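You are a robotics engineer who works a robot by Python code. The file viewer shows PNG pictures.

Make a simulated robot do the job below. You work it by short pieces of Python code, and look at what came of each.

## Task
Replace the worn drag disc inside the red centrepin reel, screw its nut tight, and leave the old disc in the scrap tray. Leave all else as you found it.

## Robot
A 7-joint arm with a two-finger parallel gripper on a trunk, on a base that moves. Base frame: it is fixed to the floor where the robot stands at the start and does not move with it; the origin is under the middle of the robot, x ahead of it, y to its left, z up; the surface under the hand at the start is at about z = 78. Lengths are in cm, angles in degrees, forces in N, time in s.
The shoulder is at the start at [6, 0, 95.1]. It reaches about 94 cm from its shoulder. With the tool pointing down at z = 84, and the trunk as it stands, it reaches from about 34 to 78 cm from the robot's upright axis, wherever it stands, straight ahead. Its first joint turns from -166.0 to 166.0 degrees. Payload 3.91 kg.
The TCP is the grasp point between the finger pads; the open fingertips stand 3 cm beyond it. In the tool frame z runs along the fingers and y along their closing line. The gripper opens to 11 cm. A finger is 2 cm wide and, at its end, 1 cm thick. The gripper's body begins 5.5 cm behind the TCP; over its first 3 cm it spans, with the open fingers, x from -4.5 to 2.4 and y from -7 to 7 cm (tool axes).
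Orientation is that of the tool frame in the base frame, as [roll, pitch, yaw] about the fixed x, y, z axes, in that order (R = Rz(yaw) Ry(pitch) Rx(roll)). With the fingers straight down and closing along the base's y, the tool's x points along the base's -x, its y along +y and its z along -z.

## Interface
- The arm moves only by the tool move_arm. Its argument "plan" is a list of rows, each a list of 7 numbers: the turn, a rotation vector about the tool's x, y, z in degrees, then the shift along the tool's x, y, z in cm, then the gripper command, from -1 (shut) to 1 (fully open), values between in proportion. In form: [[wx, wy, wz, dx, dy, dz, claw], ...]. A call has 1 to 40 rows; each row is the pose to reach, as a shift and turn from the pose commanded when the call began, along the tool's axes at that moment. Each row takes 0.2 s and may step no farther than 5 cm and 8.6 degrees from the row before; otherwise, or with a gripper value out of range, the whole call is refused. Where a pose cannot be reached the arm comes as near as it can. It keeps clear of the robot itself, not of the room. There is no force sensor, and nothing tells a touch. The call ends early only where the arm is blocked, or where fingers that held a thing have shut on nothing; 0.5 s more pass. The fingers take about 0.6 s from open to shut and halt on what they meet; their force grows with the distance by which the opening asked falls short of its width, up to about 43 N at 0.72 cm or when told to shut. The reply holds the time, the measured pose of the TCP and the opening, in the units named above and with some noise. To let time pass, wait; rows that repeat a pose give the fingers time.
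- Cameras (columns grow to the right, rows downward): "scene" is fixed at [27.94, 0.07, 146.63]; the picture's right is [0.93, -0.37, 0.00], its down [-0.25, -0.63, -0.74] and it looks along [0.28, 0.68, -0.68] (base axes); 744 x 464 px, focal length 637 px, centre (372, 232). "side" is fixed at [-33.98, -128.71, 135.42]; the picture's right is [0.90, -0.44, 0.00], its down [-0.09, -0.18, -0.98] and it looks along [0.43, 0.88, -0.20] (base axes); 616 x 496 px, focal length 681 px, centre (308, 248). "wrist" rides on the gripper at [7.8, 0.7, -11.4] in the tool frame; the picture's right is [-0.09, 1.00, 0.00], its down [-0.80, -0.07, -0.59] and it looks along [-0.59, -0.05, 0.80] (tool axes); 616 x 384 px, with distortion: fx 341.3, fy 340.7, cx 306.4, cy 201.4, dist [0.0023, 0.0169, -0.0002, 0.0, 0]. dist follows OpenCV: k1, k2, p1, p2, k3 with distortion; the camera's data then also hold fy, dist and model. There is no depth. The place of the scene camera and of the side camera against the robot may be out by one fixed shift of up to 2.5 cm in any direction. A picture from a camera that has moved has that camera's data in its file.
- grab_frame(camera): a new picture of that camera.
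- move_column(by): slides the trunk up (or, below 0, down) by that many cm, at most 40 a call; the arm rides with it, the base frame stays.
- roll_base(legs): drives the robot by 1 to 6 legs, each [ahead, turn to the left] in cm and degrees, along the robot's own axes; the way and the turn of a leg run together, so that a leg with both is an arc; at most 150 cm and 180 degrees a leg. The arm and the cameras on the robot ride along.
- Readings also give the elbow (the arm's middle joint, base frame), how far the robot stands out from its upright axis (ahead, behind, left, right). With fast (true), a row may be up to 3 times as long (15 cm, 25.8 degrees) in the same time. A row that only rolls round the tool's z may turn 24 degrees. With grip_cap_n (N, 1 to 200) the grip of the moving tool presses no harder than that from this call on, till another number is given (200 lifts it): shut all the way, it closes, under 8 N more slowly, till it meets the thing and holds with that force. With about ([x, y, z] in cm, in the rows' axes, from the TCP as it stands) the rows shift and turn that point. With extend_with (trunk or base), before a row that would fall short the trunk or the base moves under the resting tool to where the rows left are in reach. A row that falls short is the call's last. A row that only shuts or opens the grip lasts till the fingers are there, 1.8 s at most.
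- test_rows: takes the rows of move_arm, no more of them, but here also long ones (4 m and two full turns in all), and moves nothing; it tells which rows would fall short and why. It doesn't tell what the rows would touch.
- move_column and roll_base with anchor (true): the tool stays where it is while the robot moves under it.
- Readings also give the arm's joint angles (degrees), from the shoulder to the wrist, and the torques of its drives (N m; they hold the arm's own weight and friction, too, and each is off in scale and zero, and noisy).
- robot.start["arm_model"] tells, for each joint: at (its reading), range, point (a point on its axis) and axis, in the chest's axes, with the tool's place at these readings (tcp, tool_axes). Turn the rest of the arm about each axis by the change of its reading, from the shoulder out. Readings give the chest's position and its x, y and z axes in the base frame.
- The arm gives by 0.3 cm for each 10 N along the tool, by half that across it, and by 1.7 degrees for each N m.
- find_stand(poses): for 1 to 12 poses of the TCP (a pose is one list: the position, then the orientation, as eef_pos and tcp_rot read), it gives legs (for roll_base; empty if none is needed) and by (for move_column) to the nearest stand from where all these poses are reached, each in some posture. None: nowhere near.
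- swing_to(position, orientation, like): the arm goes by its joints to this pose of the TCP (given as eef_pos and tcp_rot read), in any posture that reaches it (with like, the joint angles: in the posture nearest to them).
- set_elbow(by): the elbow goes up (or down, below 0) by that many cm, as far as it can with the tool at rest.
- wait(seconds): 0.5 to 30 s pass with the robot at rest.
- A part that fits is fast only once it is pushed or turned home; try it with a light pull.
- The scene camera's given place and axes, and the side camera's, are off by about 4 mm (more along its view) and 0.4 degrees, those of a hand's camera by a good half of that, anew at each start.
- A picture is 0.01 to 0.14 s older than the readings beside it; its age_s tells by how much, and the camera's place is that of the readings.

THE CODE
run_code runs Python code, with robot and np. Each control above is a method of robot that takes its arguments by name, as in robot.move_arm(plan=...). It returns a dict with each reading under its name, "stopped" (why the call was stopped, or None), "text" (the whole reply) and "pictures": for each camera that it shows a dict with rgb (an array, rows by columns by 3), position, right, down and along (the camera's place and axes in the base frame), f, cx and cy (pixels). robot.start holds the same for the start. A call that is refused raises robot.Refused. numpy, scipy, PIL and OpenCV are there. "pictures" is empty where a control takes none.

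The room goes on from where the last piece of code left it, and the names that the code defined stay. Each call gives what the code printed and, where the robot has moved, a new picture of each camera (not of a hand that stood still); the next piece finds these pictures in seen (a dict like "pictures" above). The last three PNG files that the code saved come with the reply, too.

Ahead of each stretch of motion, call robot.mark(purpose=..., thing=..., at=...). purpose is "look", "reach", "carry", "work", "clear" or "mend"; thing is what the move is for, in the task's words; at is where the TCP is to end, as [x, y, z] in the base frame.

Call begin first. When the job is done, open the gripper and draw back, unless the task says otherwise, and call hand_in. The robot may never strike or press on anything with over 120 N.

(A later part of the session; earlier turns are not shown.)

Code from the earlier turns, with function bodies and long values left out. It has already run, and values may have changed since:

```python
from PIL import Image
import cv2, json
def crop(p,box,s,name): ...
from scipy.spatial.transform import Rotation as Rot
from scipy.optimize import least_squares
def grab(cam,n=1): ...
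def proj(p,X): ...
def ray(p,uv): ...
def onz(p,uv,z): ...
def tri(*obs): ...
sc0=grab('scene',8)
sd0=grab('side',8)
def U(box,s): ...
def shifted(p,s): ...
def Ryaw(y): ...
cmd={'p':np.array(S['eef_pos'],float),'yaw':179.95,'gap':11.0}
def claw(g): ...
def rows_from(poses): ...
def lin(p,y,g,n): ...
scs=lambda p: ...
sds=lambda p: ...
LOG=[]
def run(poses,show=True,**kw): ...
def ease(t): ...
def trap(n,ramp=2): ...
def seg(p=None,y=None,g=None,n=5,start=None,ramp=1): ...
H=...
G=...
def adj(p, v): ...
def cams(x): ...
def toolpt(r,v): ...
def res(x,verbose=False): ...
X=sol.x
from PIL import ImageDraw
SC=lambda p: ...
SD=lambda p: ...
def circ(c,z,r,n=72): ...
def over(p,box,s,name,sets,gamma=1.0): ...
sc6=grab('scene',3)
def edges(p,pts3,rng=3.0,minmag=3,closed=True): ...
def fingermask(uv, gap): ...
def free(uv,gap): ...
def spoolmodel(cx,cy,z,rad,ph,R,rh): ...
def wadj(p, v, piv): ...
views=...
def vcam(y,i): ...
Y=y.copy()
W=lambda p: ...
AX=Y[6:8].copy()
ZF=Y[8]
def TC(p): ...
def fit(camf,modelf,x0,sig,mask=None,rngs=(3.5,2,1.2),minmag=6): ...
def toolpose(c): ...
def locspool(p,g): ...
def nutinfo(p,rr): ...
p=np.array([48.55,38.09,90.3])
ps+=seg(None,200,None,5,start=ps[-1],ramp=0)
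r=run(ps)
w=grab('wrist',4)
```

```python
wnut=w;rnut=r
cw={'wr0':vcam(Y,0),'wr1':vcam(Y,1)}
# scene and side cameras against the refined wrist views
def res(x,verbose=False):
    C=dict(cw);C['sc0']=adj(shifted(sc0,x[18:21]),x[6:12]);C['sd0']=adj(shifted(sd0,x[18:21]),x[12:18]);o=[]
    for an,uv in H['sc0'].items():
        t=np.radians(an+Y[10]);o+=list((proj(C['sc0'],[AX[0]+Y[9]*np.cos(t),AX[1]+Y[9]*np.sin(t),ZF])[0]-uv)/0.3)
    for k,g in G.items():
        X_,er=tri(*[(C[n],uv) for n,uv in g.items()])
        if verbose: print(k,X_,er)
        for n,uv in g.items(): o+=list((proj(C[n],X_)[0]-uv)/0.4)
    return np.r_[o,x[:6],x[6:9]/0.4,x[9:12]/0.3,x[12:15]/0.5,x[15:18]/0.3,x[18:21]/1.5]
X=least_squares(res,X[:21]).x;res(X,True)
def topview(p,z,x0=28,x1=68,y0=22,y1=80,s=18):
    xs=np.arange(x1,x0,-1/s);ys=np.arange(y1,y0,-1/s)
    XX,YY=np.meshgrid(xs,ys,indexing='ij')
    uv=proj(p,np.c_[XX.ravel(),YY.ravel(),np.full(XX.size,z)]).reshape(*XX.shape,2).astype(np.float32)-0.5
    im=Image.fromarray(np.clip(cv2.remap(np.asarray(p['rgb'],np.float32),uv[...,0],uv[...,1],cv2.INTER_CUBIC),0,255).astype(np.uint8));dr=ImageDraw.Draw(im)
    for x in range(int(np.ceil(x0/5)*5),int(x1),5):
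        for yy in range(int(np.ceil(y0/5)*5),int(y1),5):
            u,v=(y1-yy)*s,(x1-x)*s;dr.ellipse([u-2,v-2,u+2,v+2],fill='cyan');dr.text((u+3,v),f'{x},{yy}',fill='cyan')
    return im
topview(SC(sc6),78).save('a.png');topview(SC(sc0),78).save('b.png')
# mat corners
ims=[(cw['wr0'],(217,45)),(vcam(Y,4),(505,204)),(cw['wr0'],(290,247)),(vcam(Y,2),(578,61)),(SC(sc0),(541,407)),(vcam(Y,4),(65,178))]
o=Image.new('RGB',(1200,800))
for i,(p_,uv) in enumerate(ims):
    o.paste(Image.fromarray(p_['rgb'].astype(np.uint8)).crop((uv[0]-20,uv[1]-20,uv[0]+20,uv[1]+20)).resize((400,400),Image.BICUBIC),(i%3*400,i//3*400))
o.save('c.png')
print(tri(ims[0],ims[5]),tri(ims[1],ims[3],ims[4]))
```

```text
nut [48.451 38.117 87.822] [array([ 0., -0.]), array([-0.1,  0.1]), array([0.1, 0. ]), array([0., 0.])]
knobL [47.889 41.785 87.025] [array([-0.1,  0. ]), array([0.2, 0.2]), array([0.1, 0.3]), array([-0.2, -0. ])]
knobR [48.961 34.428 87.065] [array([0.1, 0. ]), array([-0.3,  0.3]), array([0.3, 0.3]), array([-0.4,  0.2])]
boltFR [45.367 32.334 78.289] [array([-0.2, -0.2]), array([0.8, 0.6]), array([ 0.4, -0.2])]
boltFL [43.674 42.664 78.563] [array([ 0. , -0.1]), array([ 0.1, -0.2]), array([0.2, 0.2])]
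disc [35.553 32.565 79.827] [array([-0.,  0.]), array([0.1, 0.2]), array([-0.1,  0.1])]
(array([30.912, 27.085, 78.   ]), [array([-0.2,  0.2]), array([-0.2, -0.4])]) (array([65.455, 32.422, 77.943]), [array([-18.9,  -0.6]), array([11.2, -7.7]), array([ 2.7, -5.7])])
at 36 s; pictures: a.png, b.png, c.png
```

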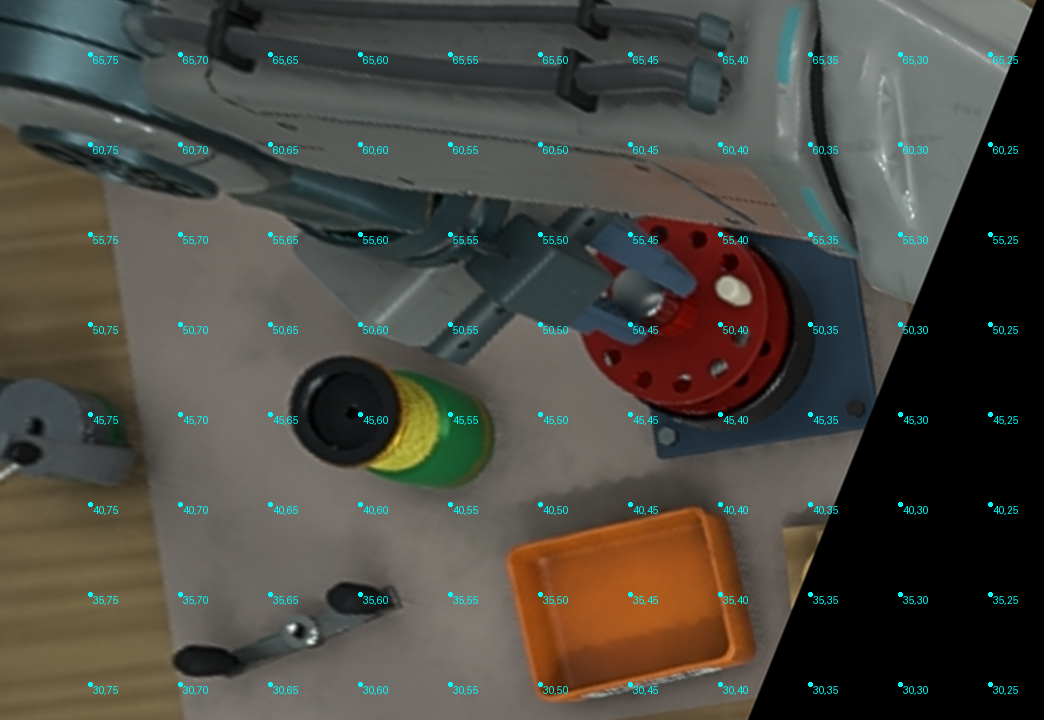

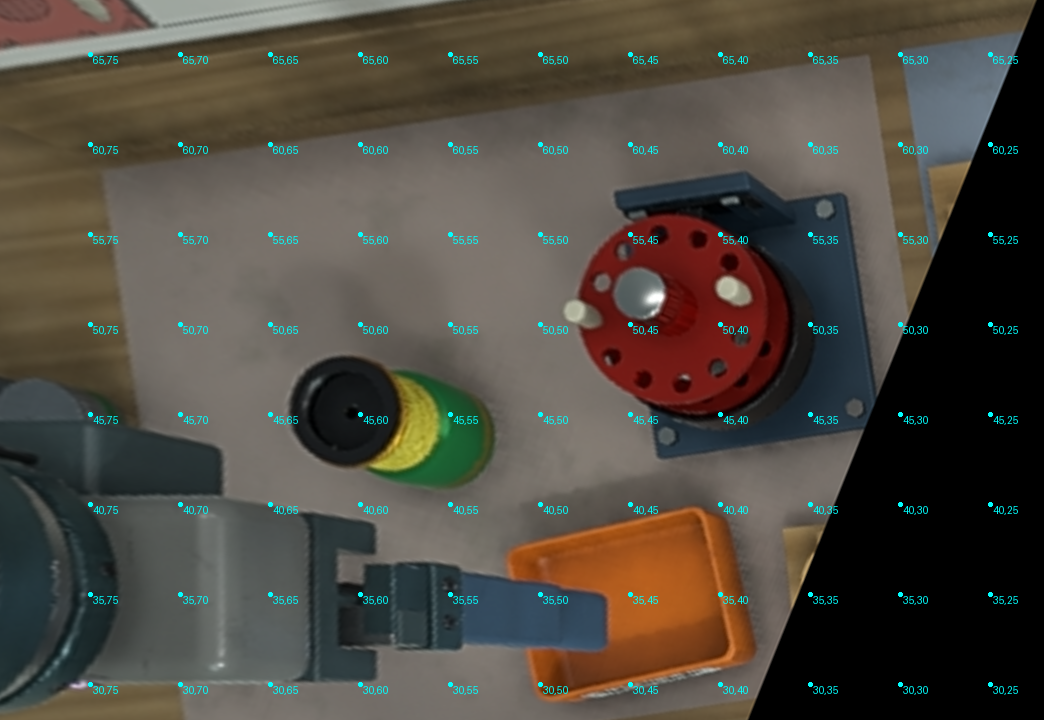

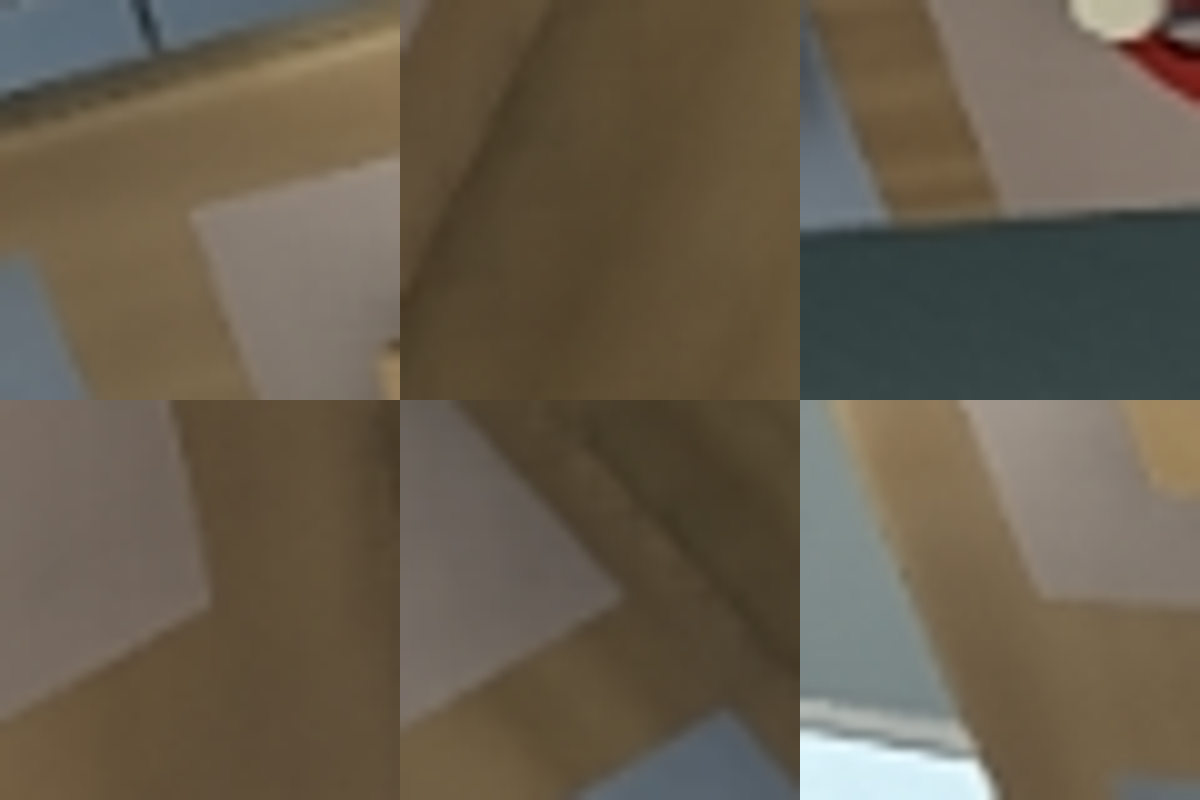

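```python
def path(pts,y=None,g=None,step=3.2,rad=2.5,yspan=(0.1,0.9),gspan=(0.1,0.8),nmin=0,ramp=2):
    P=[cmd['p']]+[np.array(q,float) for q in pts];D=[P[0]]
    for i in range(1,len(P)-1):
        a_,b_,c_=P[i-1:i+2];l1=np.linalg.norm(b_-a_);l2=np.linalg.norm(c_-b_)
        rr=rad[i-1] if np.ndim(rad) else rad
        s_=b_+(a_-b_)/l1*min(rr,l1*0.5);e_=b_+(c_-b_)/l2*min(rr,l2*0.5)
        D+=[(1-t)**2*s_+2*t*(1-t)*b_+t*t*e_ for t in np.linspace(0,1,12)]
    D=np.array(D+[P[-1]]);L=np.r_[0,np.cumsum(np.linalg.norm(np.diff(D,axis=0),axis=1))]
    y=cmd['yaw'] if y is None else y;g=cmd['gap'] if g is None else g
    n=max(nmin,2)
    while True:
        T=trap(n,ramp);u=np.arange(1,n+1)/n
        ys=cmd['yaw']+(y-cmd['yaw'])*np.clip((u-yspan[0])/(yspan[1]-yspan[0]),0,1)
        if np.diff(np.r_[0,T]).max()*L[-1]<=step and np.abs(np.diff(np.r_[cmd['yaw'],ys])).max()<=8.5: break
        n+=1
    gs=cmd['gap']+(g-cmd['gap'])*np.clip((u-gspan[0])/(gspan[1]-gspan[0]),0,1)
    return [(np.array([np.interp(t*L[-1],L,D[:,k]) for k in range(3)]),a_,b_) for t,a_,b_ in zip(T,ys,gs)]
NUT=np.array([32.0,54.2])
ps=path([[48.55,38.09,94.2],[40,46.5,93],[*NUT,88],[*NUT,81.9]],188,rad=[1.6,4,3.5])
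ps+=[(np.r_[NUT,81.45],188,0),(np.r_[NUT,81.2],188,0)]
print(len(ps),robot.test_rows(plan=rows_from(ps))['text'])
robot.mark(purpose='carry',thing='nut of the red centrepin reel',at=[*NUT,81.2])
r=run(ps);w=grab('wrist',4);sc10=grab('scene',6);sd10=grab('side',6)
crop(w,(200,30,420,250),5,'a.png');crop(sc10,(350,310,460,430),8,'b.png');crop(sd10,(205,260,345,330),8,'c.png')
t=TC(w);print(fit(lambda x:t,lambda x:[circ(x[:2],x[2],1.2,48)],[0.0,0,2.1],[.3,.3,.3],lambda uv:free(uv,2.25)))
```

```text
15 every row is in reach
cmd [32.  54.2 81.2] 188.0 0.0 | pos [31.98, 54.08, 81.24] [179.9, 0.0, -171.7] gap 2.28 
  j [-42.9, 50.0, 35.6, 81.3, -31.5, 58.4, 76.9] tq [-0.07, -26.14, 2.88, -5.43, 0.0, -0.06, -0.01] chest [-0.05, -0.03, 95.18] t 39.1
[-0.085 -0.01   2.192]
at 39 s; pictures: scene, wrist, side, a.png, b.png, c.png
```

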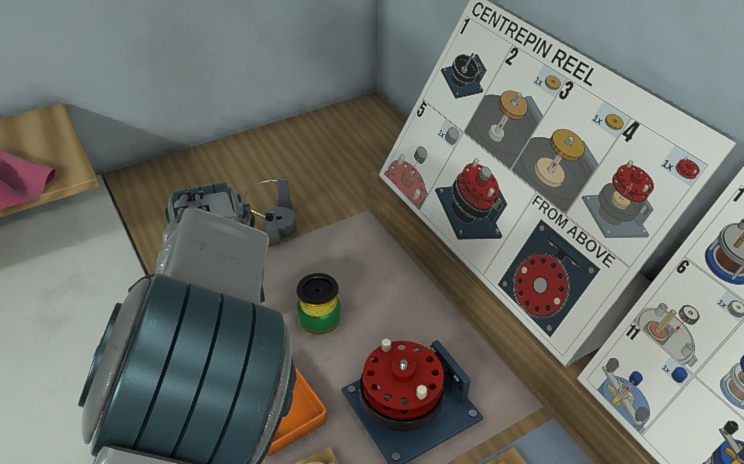

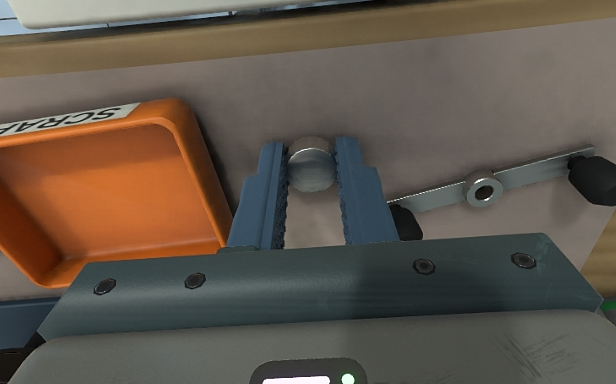

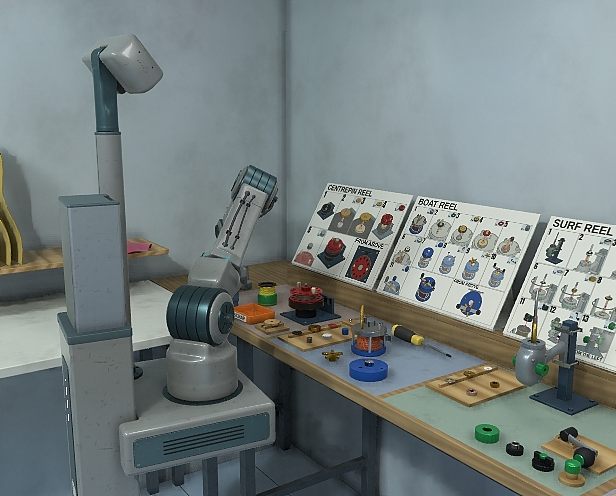

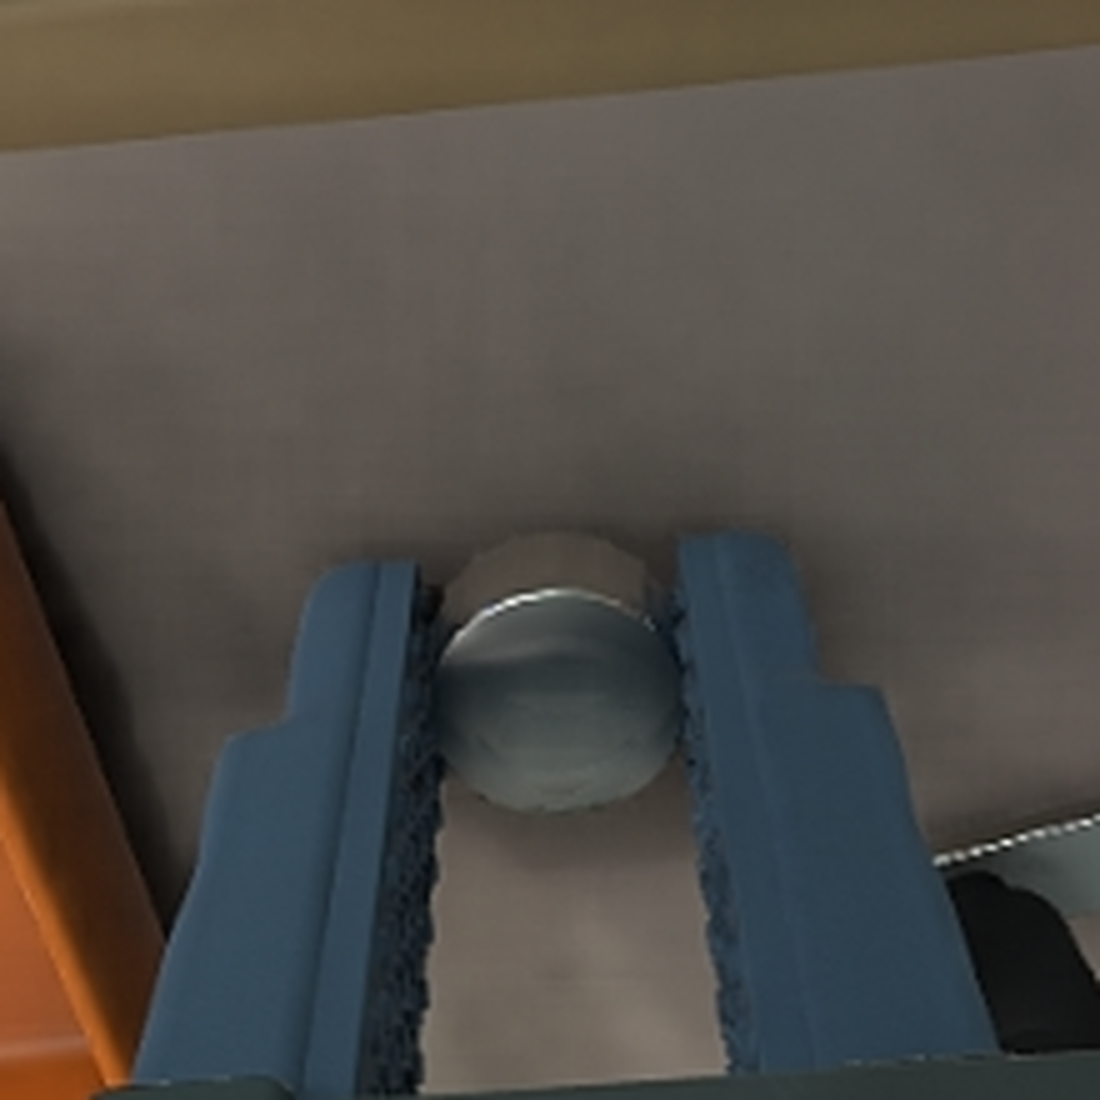

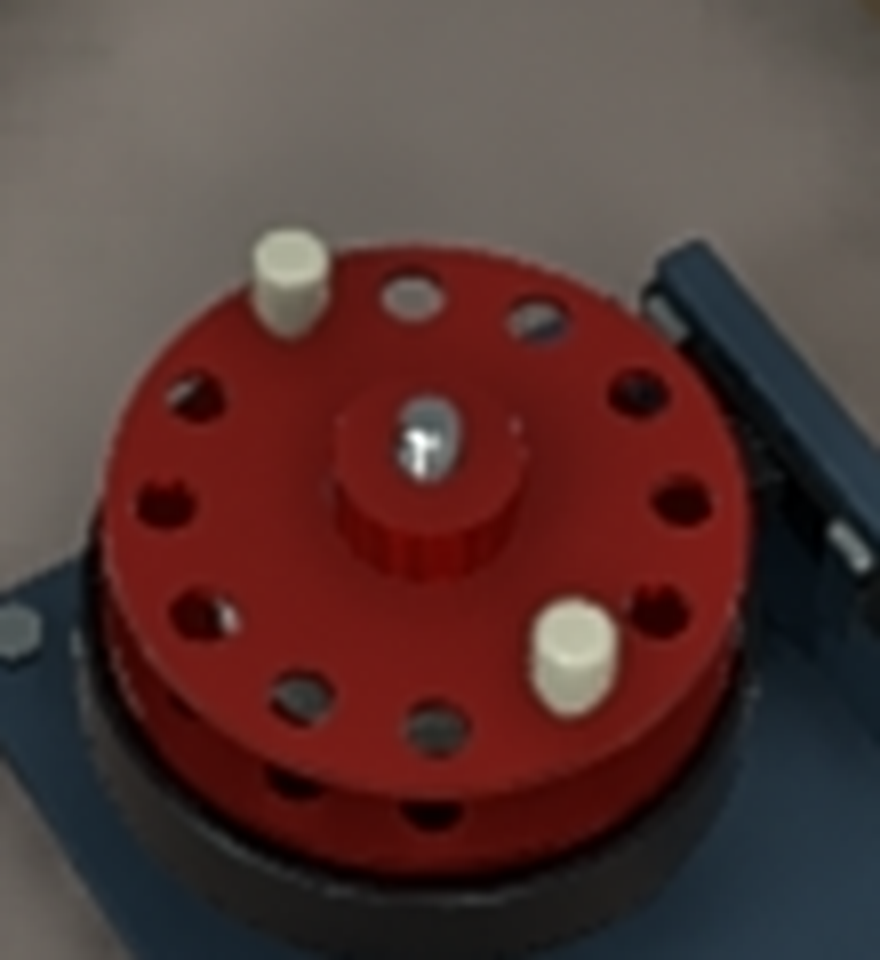

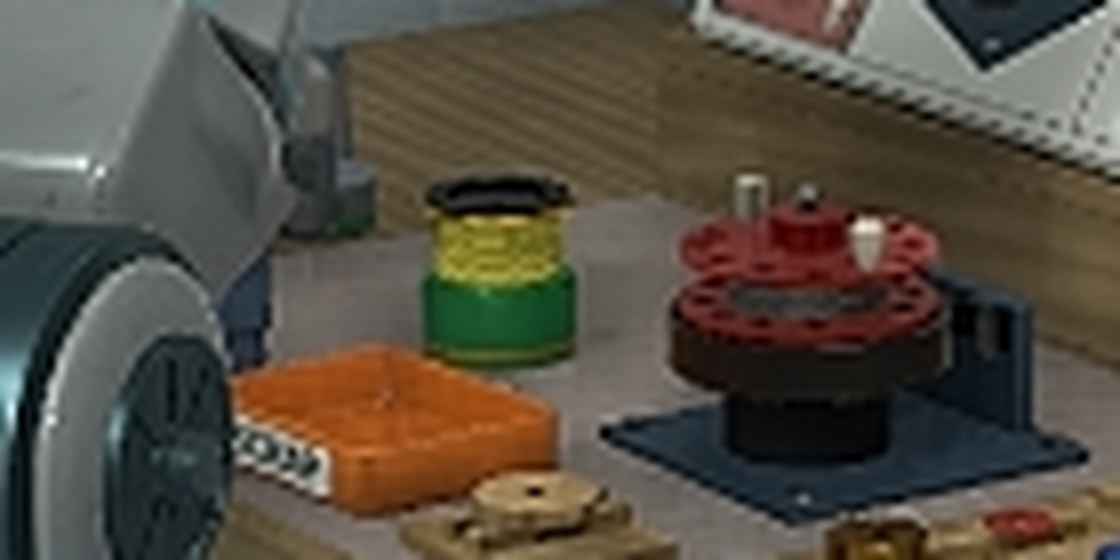

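```python
robot.mark(purpose='clear',thing='nut of the red centrepin reel',at=[*NUT,81.2])
wn0=w
r=run([(cmd['p'],188,3.6)]);wn1=grab('wrist',4);rn1=LOG[-1]
t=TC(wn1);print(fit(lambda x:t,lambda x:[circ(x[:2],x[2],1.2,48)],[0.0,0,2.1],[.3,.3,.3],lambda uv:free(uv,3.6)))
crop(wn1,(200,30,420,250),5,'a.png')
robot.mark(purpose='reach',thing='spool of the red centrepin reel',at=[*AX,88.7])
ps=path([[*NUT,88],[40,46.5,93],[48.52,38.1,93.6],[48.52,38.1,91.0]],98,4.0,rad=[3.5,4,2],gspan=(0.3,0.8),yspan=(0.15,0.95))
r=run(ps);w=grab('wrist',4);wsp0=w;rsp0=r
c_=locspool(w,4);tp,R=toolpose(c_);print('tip',tp+R.apply([0,0,3]))
over(c_,(200,30,420,250),5,'b.png',[circ(AX,ZF,4.64),circ(AX,ZF,1.35,36),circ(AX,86.7,1.35,36),circ(AX,86.7,.4,18),circ(AX,87.3,.3,18)],0.6)
```

```text
cmd [32.  54.2 81.2] 188.0 3.6 | pos [31.99, 54.32, 81.28] [-179.8, -0.1, -171.8] gap 3.58 
  j [-43.1, 50.3, 35.6, 80.7, -31.4, 59.3, 76.7] tq [-0.03, -25.83, 3.14, -6.0, -0.02, 0.01, -0.02] chest [-0.06, -0.04, 95.18] t 39.7
[-0.101 -0.013  2.717]
cmd [48.52 38.1  91.  ] 98.0 4.0 | pos [48.46, 38.06, 90.85] [-179.8, -0.2, 98.2] gap 3.86 
  j [-29.3, 35.1, 18.9, 84.3, -11.8, 62.5, 132.2] tq [0.16, -23.44, 1.34, -6.42, -0.06, -0.05, -0.08] chest [-0.06, -0.05, 95.18] t 43.0
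tip [48.385 38.072 87.776]
at 43 s; pictures: scene, wrist, side, a.png, b.png
```

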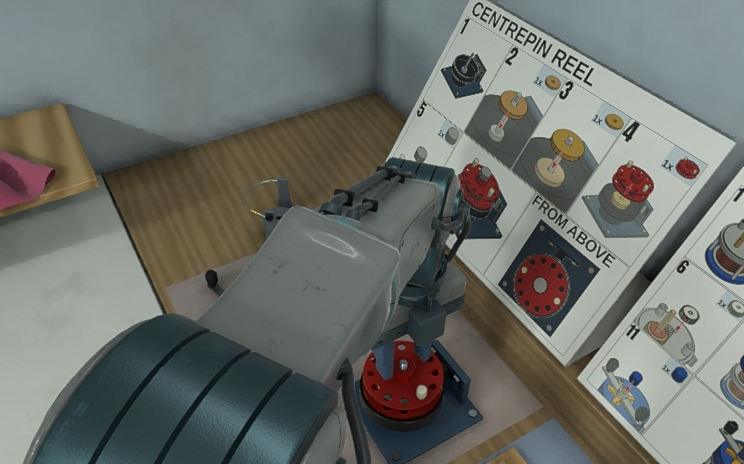

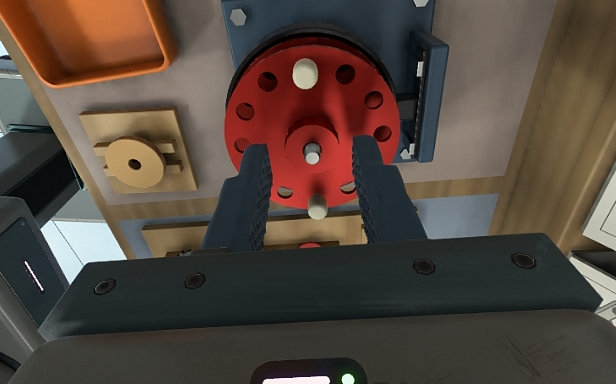

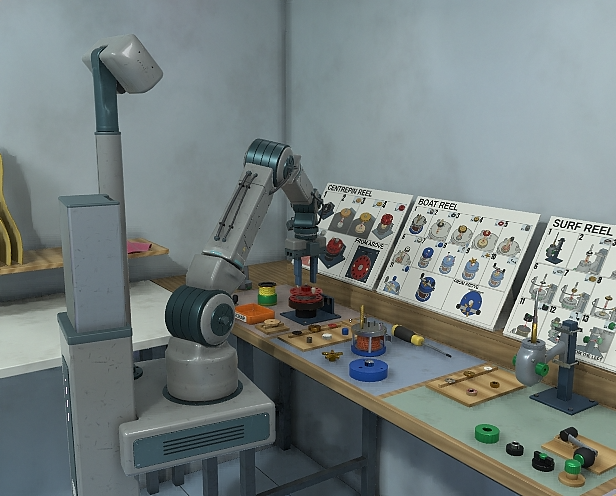

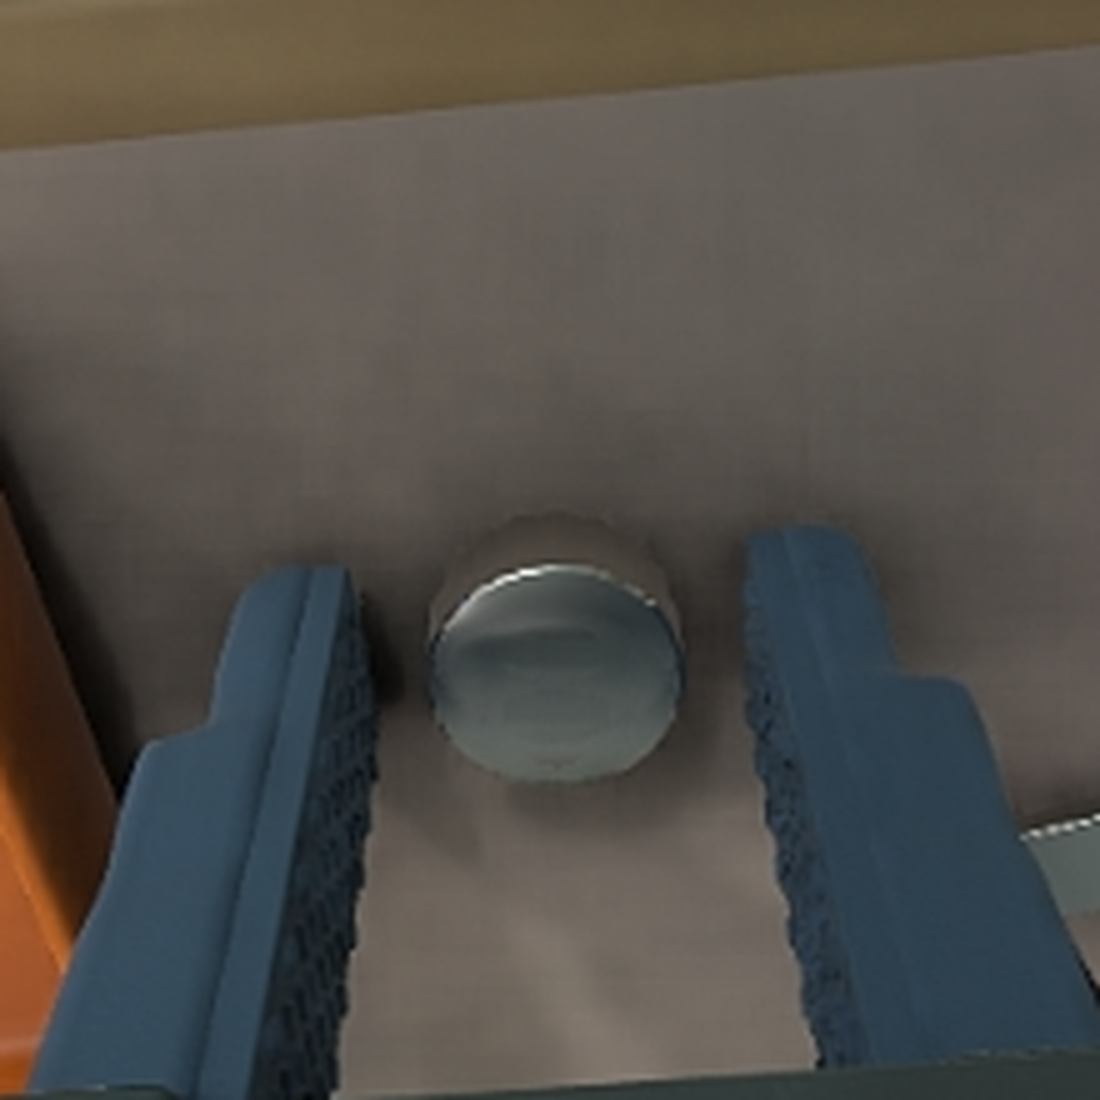

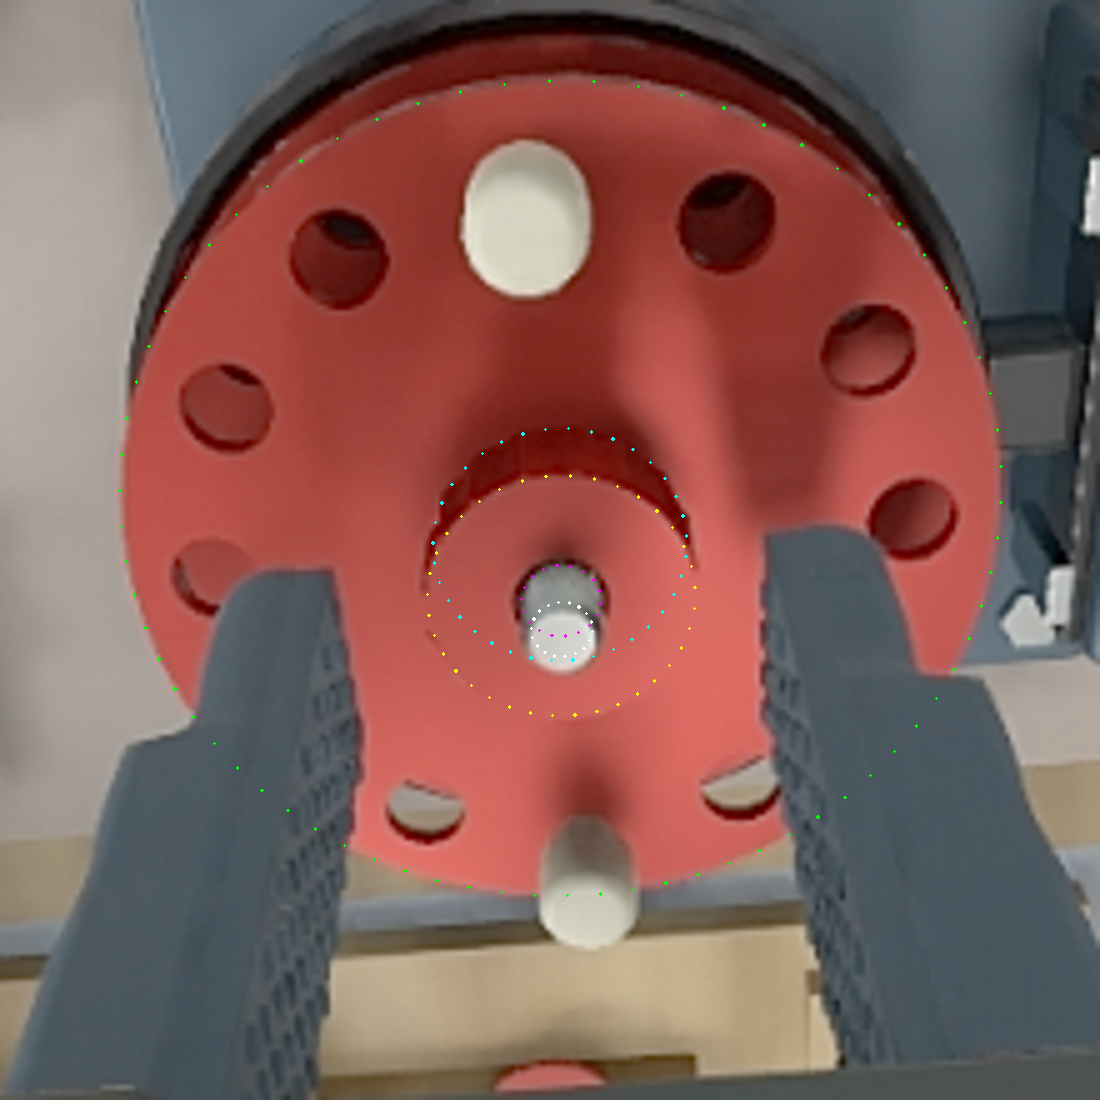

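```python
def line(a_,b_,n=60): return np.linspace(a_,b_,n)
def matmodel(x):
    cx,cy,z,an,L1=x;u=np.array([np.cos(np.radians(an)),np.sin(np.radians(an)),0]);v=np.array([-u[1],u[0],0]);o=np.array([cx,cy,z])
    return [line(o,o+u*L1),line(o,o+v*42),line(o+u*L1,o+u*L1+v*42)]
VW=[(vcam(Y,i),views[i][1]) for i in range(len(views))]+[(locspool(wnut,2.25),2.25),(c_,4)]
def multifit(VW,modelf,x0,sig,rngs=(5,3,1.5),minmag=5,closed=False,show=False):
    x=np.array(x0,float);x0=x.copy()
    for rng in rngs:
        O=[]
        for c1,g in VW:
            E=[edges(c1,m,rng,minmag,closed) for m in modelf(x)]
            uv,n,ok=[np.concatenate([e_[k] for e_ in E]) for k in range(3)]
            ok&=((np.concatenate(modelf(x))-c1['position'])@c1['along'])>3
            if g is not None: ok&=free(np.nan_to_num(np.clip(uv,-1e4,1e4)),g)
            O.append((uv,n,ok))
        def rs(x):
            M=np.concatenate(modelf(x))
            e_=np.concatenate([((proj(c1,M)-uv)*n).sum(1)[ok]/0.5 for (c1,g),(uv,n,ok) in zip(VW,O)])
            return np.r_[np.sign(e_)*np.sqrt(np.log1p(e_**2)),(x-x0)/np.array(sig)]
        so=least_squares(rs,x);x=so.x
    if show: print('n',len(so.fun),'rms',np.sqrt(np.mean(so.fun**2)),'sd',np.sqrt(np.diag(np.linalg.inv(so.jac.T@so.jac))))
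    return x
xm=multifit(VW,matmodel,[30.9,27.0,77.8,8,34.3],[1,1,1,1,1],show=True);print(xm)
xm=multifit(VW+[(W(wn0),2.25),(W(wn1),3.6)],matmodel,xm,[1,1,1,1,1],show=True);print(xm)
print(toolpose(W(wn0))[0],toolpose(W(wn1))[0])
print('pin top',fit(lambda x:c_,lambda x:[circ(x[:2],x[2],x[3],24)],[*AX,87.55,0.34],[.02,.02,.3,.1],rngs=(1.5,1)))
print('hole',fit(lambda x:c_,lambda x:[circ(x[:2],x[2],x[3],24)],[*AX,86.7,0.47],[.02,.02,.05,.1],rngs=(1.,1)))
```

```text
n 607 rms 0.4890564269184372 sd [0.008 0.008 0.009 0.015 0.014]
[31.009 26.864 77.653  8.518 34.453]
n 668 rms 0.5514746102134678 sd [0.006 0.005 0.006 0.012 0.008]
[31.042 26.92  77.702  8.447 34.375]
[31.908 54.222 81.262] [31.918 54.212 81.192]
pin top [48.435 38.101 87.545  0.322]
hole [48.438 38.094 86.724  0.495]
at 43 s; pictures: none, as the robot has not moved
```

```python
ZM=77.65
robot.mark(purpose='reach',thing='spool of the red centrepin reel',at=[*AX,88.72])
p=np.array([48.57,38.13,88.87])
ps=seg(p,98,3.5,3)+[(p,98,0)]
r=run(ps);wsp1=grab('wrist',4);rsp1=r
c_=locspool(wsp1,r['finger_gap']);tp,R=toolpose(c_);print('tip',tp+R.apply([0,0,3]));csp1=c_
robot.mark(purpose='carry',thing='spool of the red centrepin reel',at=[*AX,94.8])
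r=run(seg([48.55,38.11,95.0],n=7,ramp=2));wsp2=grab('wrist',4);sd=grab('side',5);sc=grab('scene',4)
crop(wsp2,(200,10,420,250),4.5,'a.png');crop(sd,(265,245,355,330),12,'b.png');crop(sc,(340,310,480,450),8,'c.png')
```

```text
cmd [48.57 38.13 88.87] 98.0 0.0 | pos [48.51, 38.07, 88.98] [-179.9, -0.2, 98.3] gap 2.59 
  j [-29.6, 36.4, 18.3, 85.4, -12.2, 60.1, 132.4] tq [-0.03, -22.52, 0.89, -6.55, 0.04, -0.01, -0.02] chest [-0.06, -0.05, 95.18] t 44.4
tip [48.462 38.06  85.842]
cmd [48.55 38.11 95.  ] 98.0 0.0 | pos [48.44, 38.14, 94.98] [-179.8, -0.2, 98.3] gap 2.59 
  j [-29.6, 32.9, 18.5, 80.8, -10.5, 67.9, 131.1] tq [-0.58, -23.19, 1.21, -6.84, 0.06, 0.08, -0.04] chest [-0.05, -0.04, 95.18] t 46.1
at 46 s; pictures: scene, wrist, side, a.png, b.png, c.png
```

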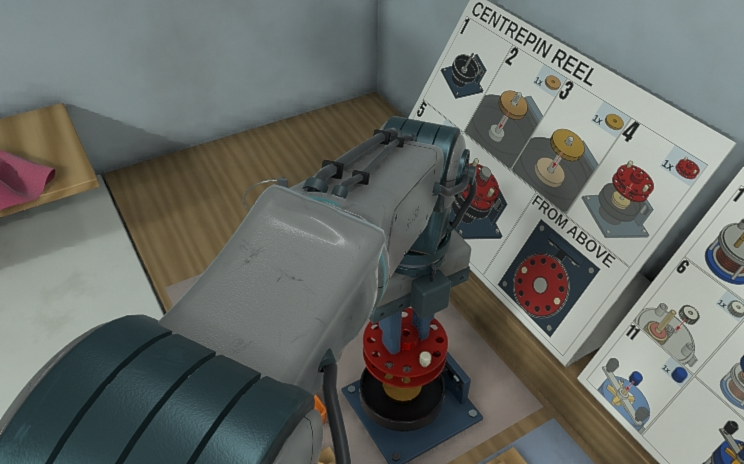

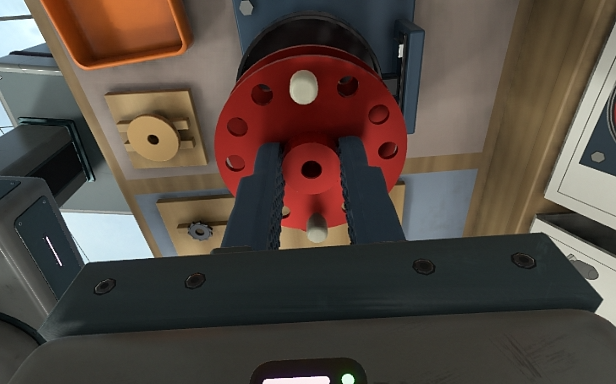

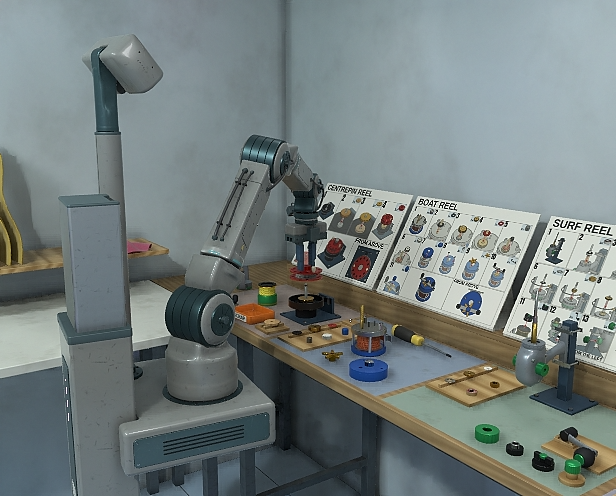

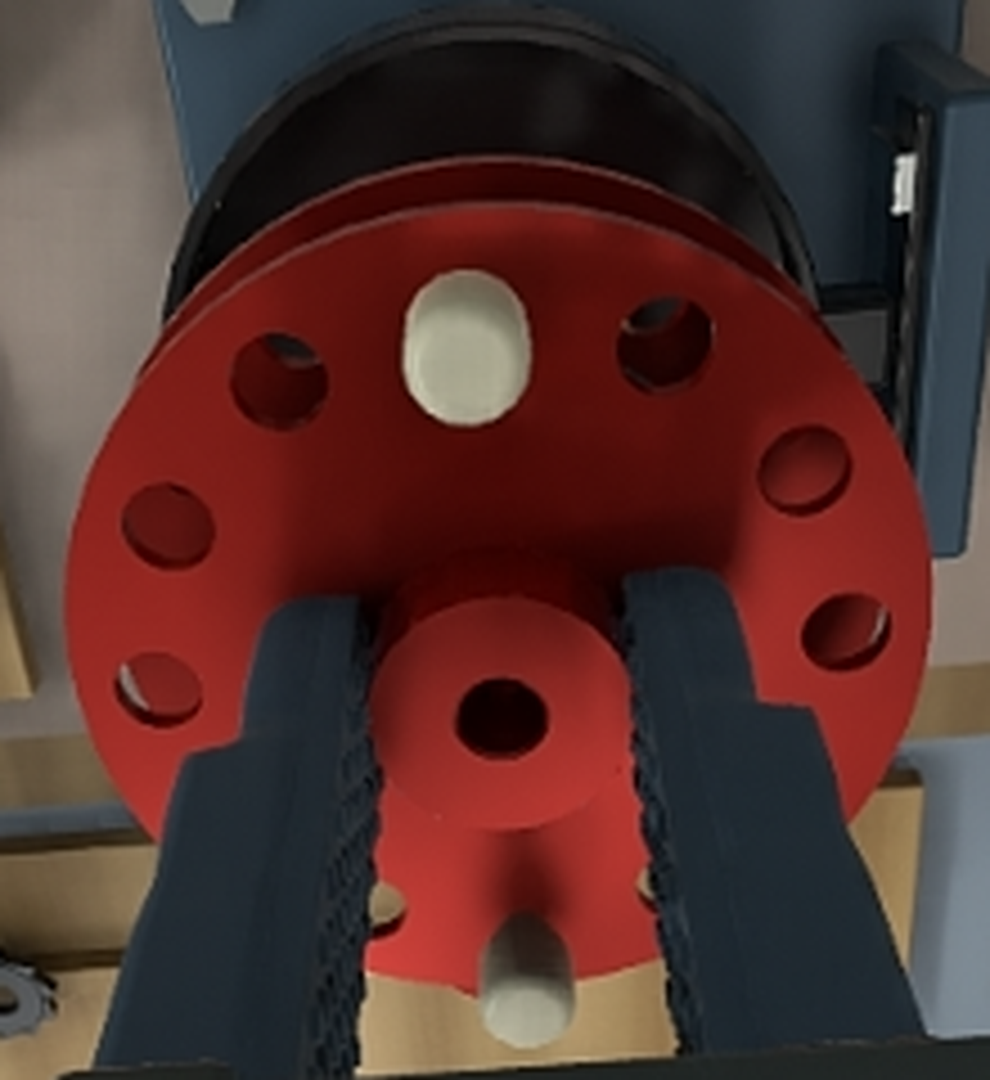

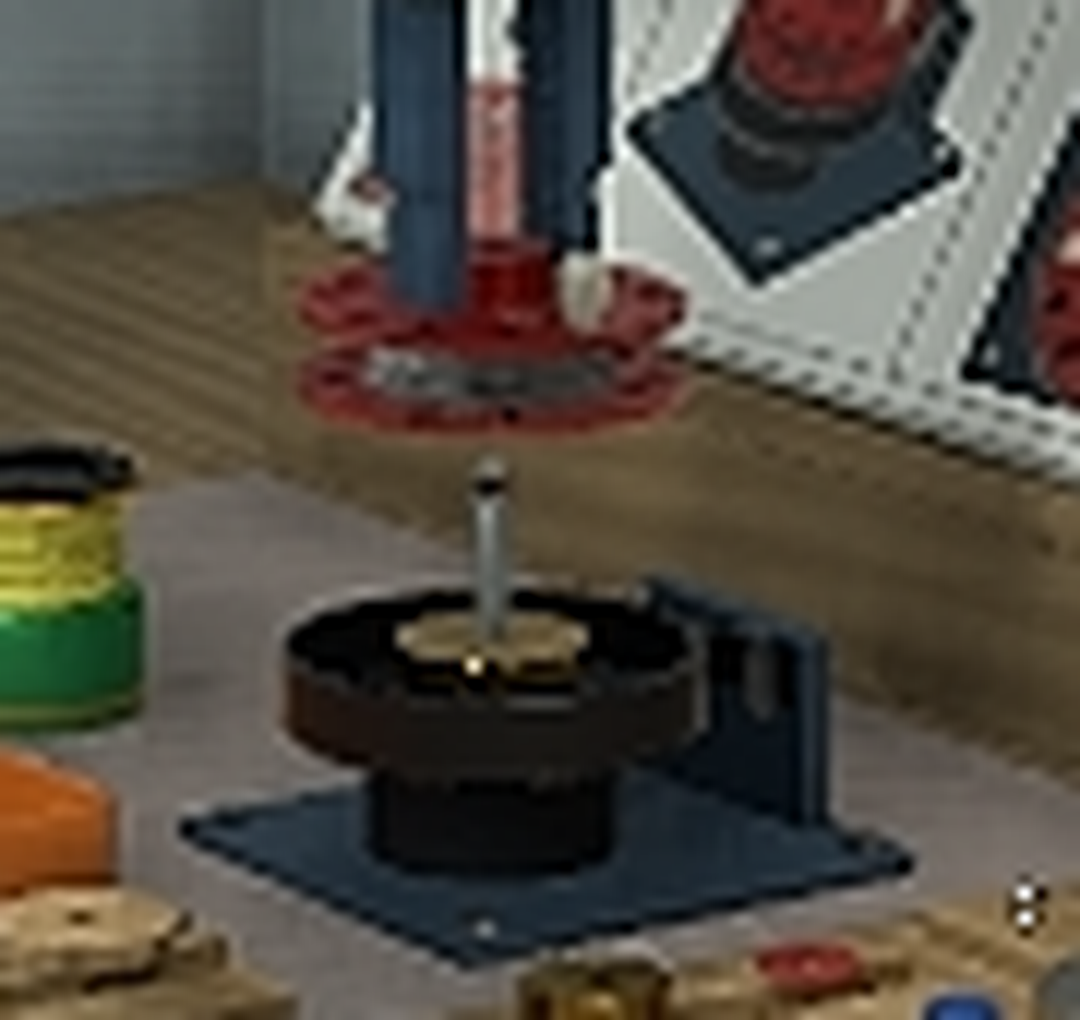

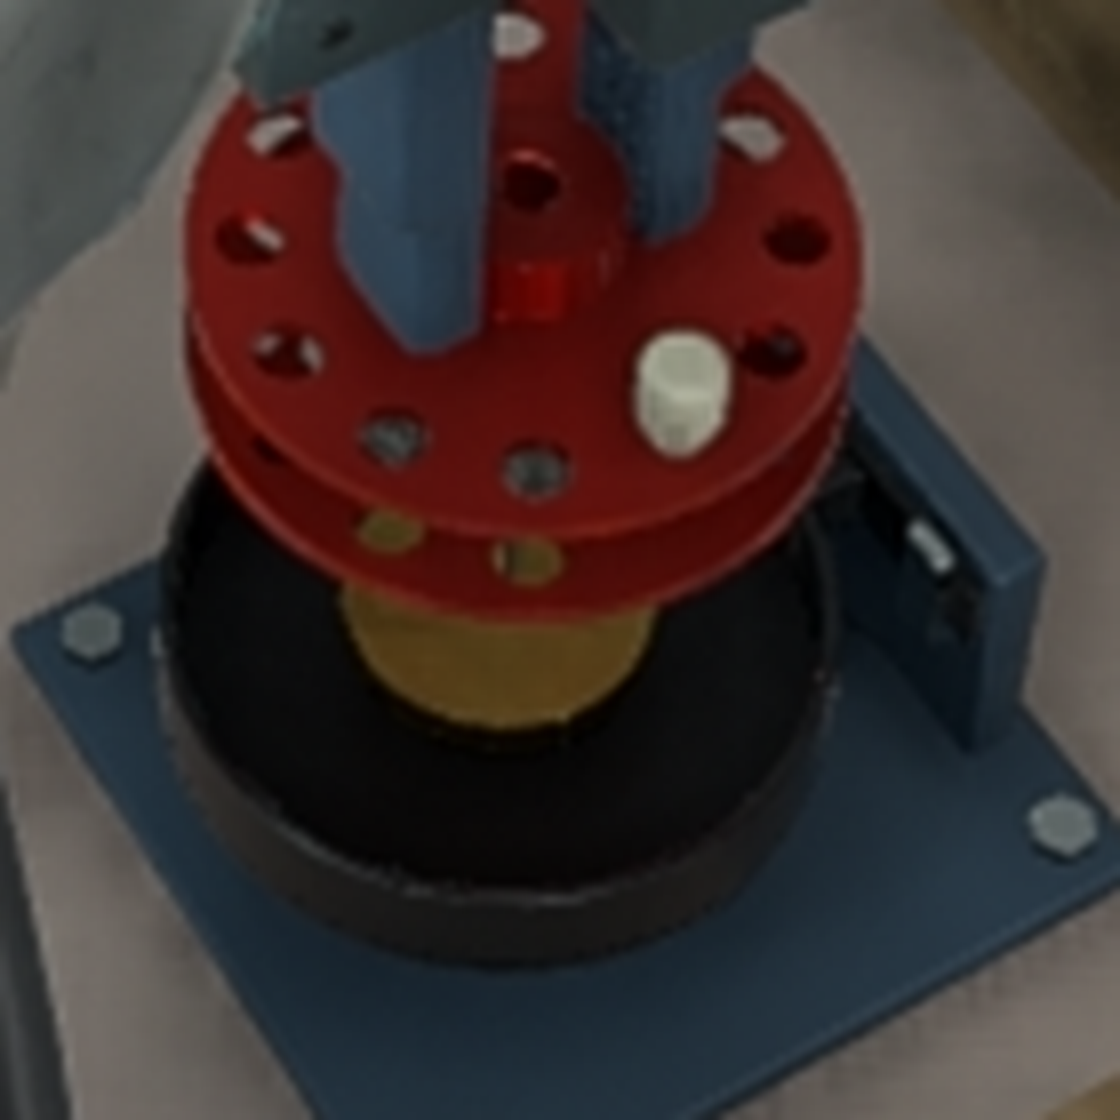

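```python
sdsp2=sd;scsp2=sc;rsp2=r
def heldspool(x):
    # spool in the tool frame: x,y,z of flange centre, tilts, phase
    R=Rot.from_rotvec([x[3],x[4],0],degrees=True)
    return [R.apply(m*[1,-1,-1])+x[:3] for m in spoolmodel(0,0,0,Y[9],x[5],Y[11],Y[12])+[circ((0,0),1.2,0.495,24)]]
for w_ in (wsp1,wsp2):
    t=TC(w_);xs=fit(lambda x:t,heldspool,[0,0,3.3,0,0,0.5-98.3],[.3,.3,.3,1,1,2],lambda uv:free(uv,2.59));print(xs)
xsp_first=xs.copy()
def arc(c,z,r,a0,a1,n=40):
    t=np.radians(np.linspace(a0,a1,n));return np.c_[c[0]+r*np.cos(t),c[1]+r*np.sin(t),np.full(n,z)]
print('lower flange',multifit([(t,2.59)],lambda x:[arc(xs,x[0],4.64,-45,45)],[5.3],[1],rngs=(2,1.2)))
print('wheel',multifit([(SC(sc),None),(SD(sd),None)],lambda x:[arc(AX,x[0],x[1],165,325)],[83.6,2.3],[1,1],rngs=(2,1.2),show=True))
sets=[circ(AX,83.55,2.3),circ(AX,83.2,4.95),circ(AX,87.55,.33,12),circ(AX,89.6,4.64),circ(AX,91.6,4.64)]
over(SD(sd),(265,245,355,330),12,'b.png',sets,0.7)
SP=np.array([53.3,50.8])
ps=path([[*SP,95],[*SP,83.9]],98,rad=5)
print(len(ps),robot.test_rows(plan=rows_from(ps))['text']);print(np.array([q[0] for q in ps]))
```

```text
[  0.039  -0.02    3.327   0.255  -0.17  -97.719]
[  0.034  -0.021   3.335   0.423  -0.202 -97.785]
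lower flange [5.536]
n 82 rms 0.3723986103778556 sd [0.031 0.017]
wheel [83.248  2.284]
10 every row is in reach
[[48.882 38.998 95.   ]
 [49.547 40.774 95.   ]
 [50.545 43.439 95.   ]
 [51.542 46.103 95.   ]
 [52.511 48.691 94.445]
 [53.164 50.436 92.391]
 [53.3   50.8   89.59 ]
 [53.3   50.8   86.745]
 [53.3   50.8   84.848]
 [53.3   50.8   83.9  ]]
at 46 s; pictures: scene, wrist, side, b.png
```

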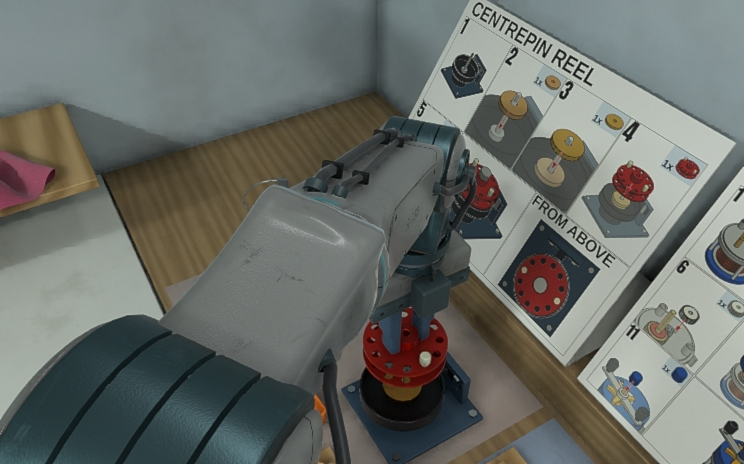

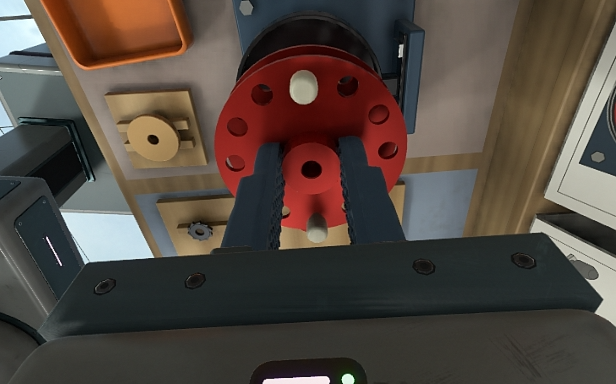

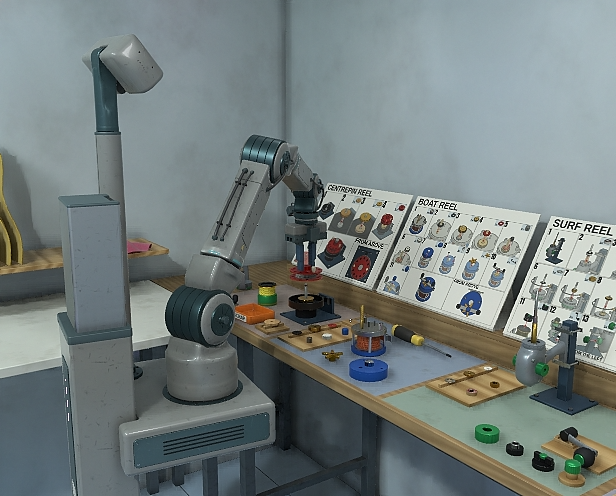

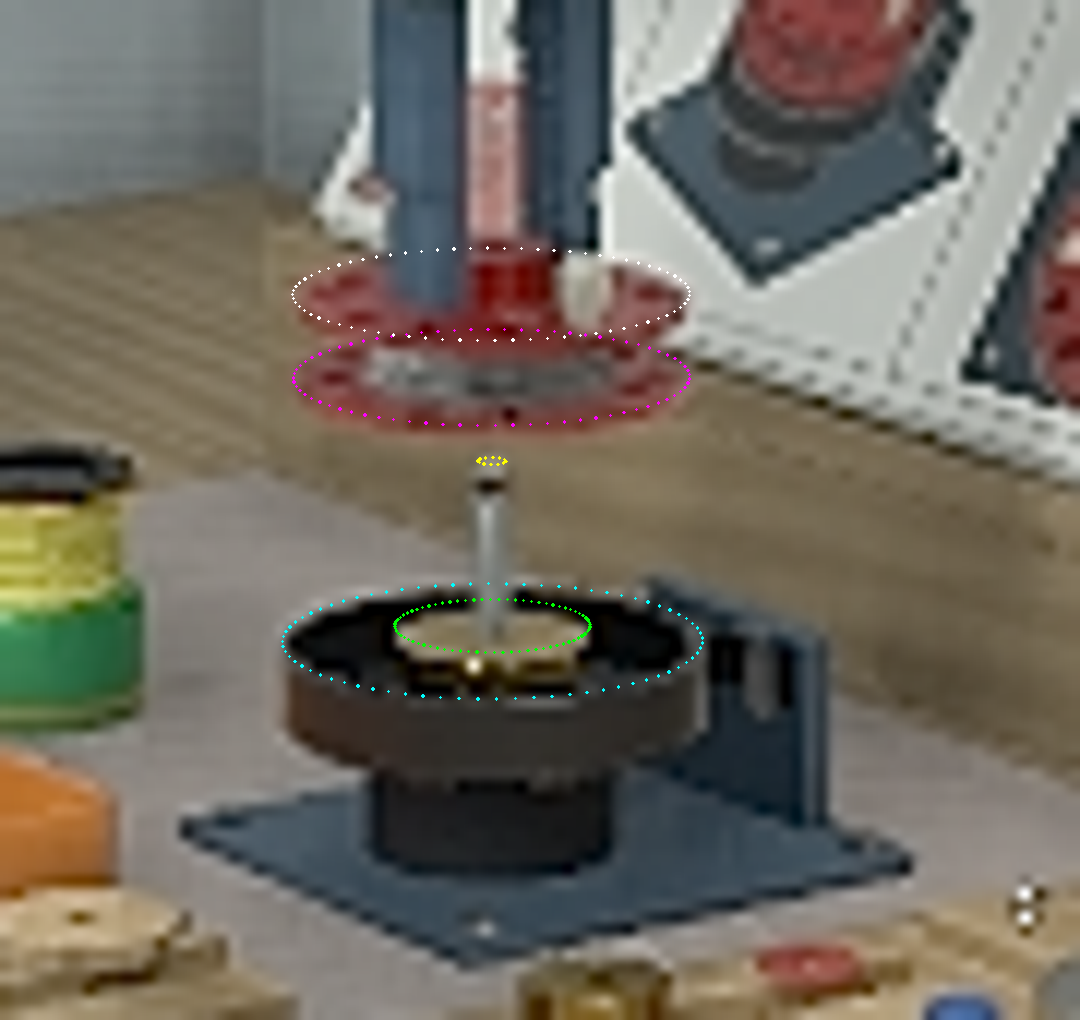

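```python
robot.mark(purpose='carry',thing='spool of the red centrepin reel',at=[*SP,83.2])
ps+=[(np.r_[SP,83.45],98,0),(np.r_[SP,83.18],98,0)]
r=run(ps);wsp3=grab('wrist',4);sd=grab('side',5);sc=grab('scene',4);rsp3=r
t=TC(wsp3);print(fit(lambda x:t,heldspool,xs,[.3,.3,.3,1,1,2],lambda uv:free(uv,2.59)),toolpose(W(wsp3))[0])
crop(sd,(255,255,355,330),11,'b.png')
```

```text
cmd [53.3  50.8  83.18] 98.0 0.0 | pos [53.24, 50.83, 83.26] [-180.0, -0.2, 98.2] gap 2.59 
  j [-40.6, 60.9, 16.6, 47.5, -15.0, 73.0, 135.1] tq [-0.28, -30.18, 1.19, -6.32, 0.07, 0.14, -0.03] chest [-0.02, 0.0, 95.1] t 48.8
[  0.034  -0.019   3.339   0.413  -0.164 -97.801] [53.272 50.844 83.242]
at 49 s; pictures: scene, wrist, side, b.png
```

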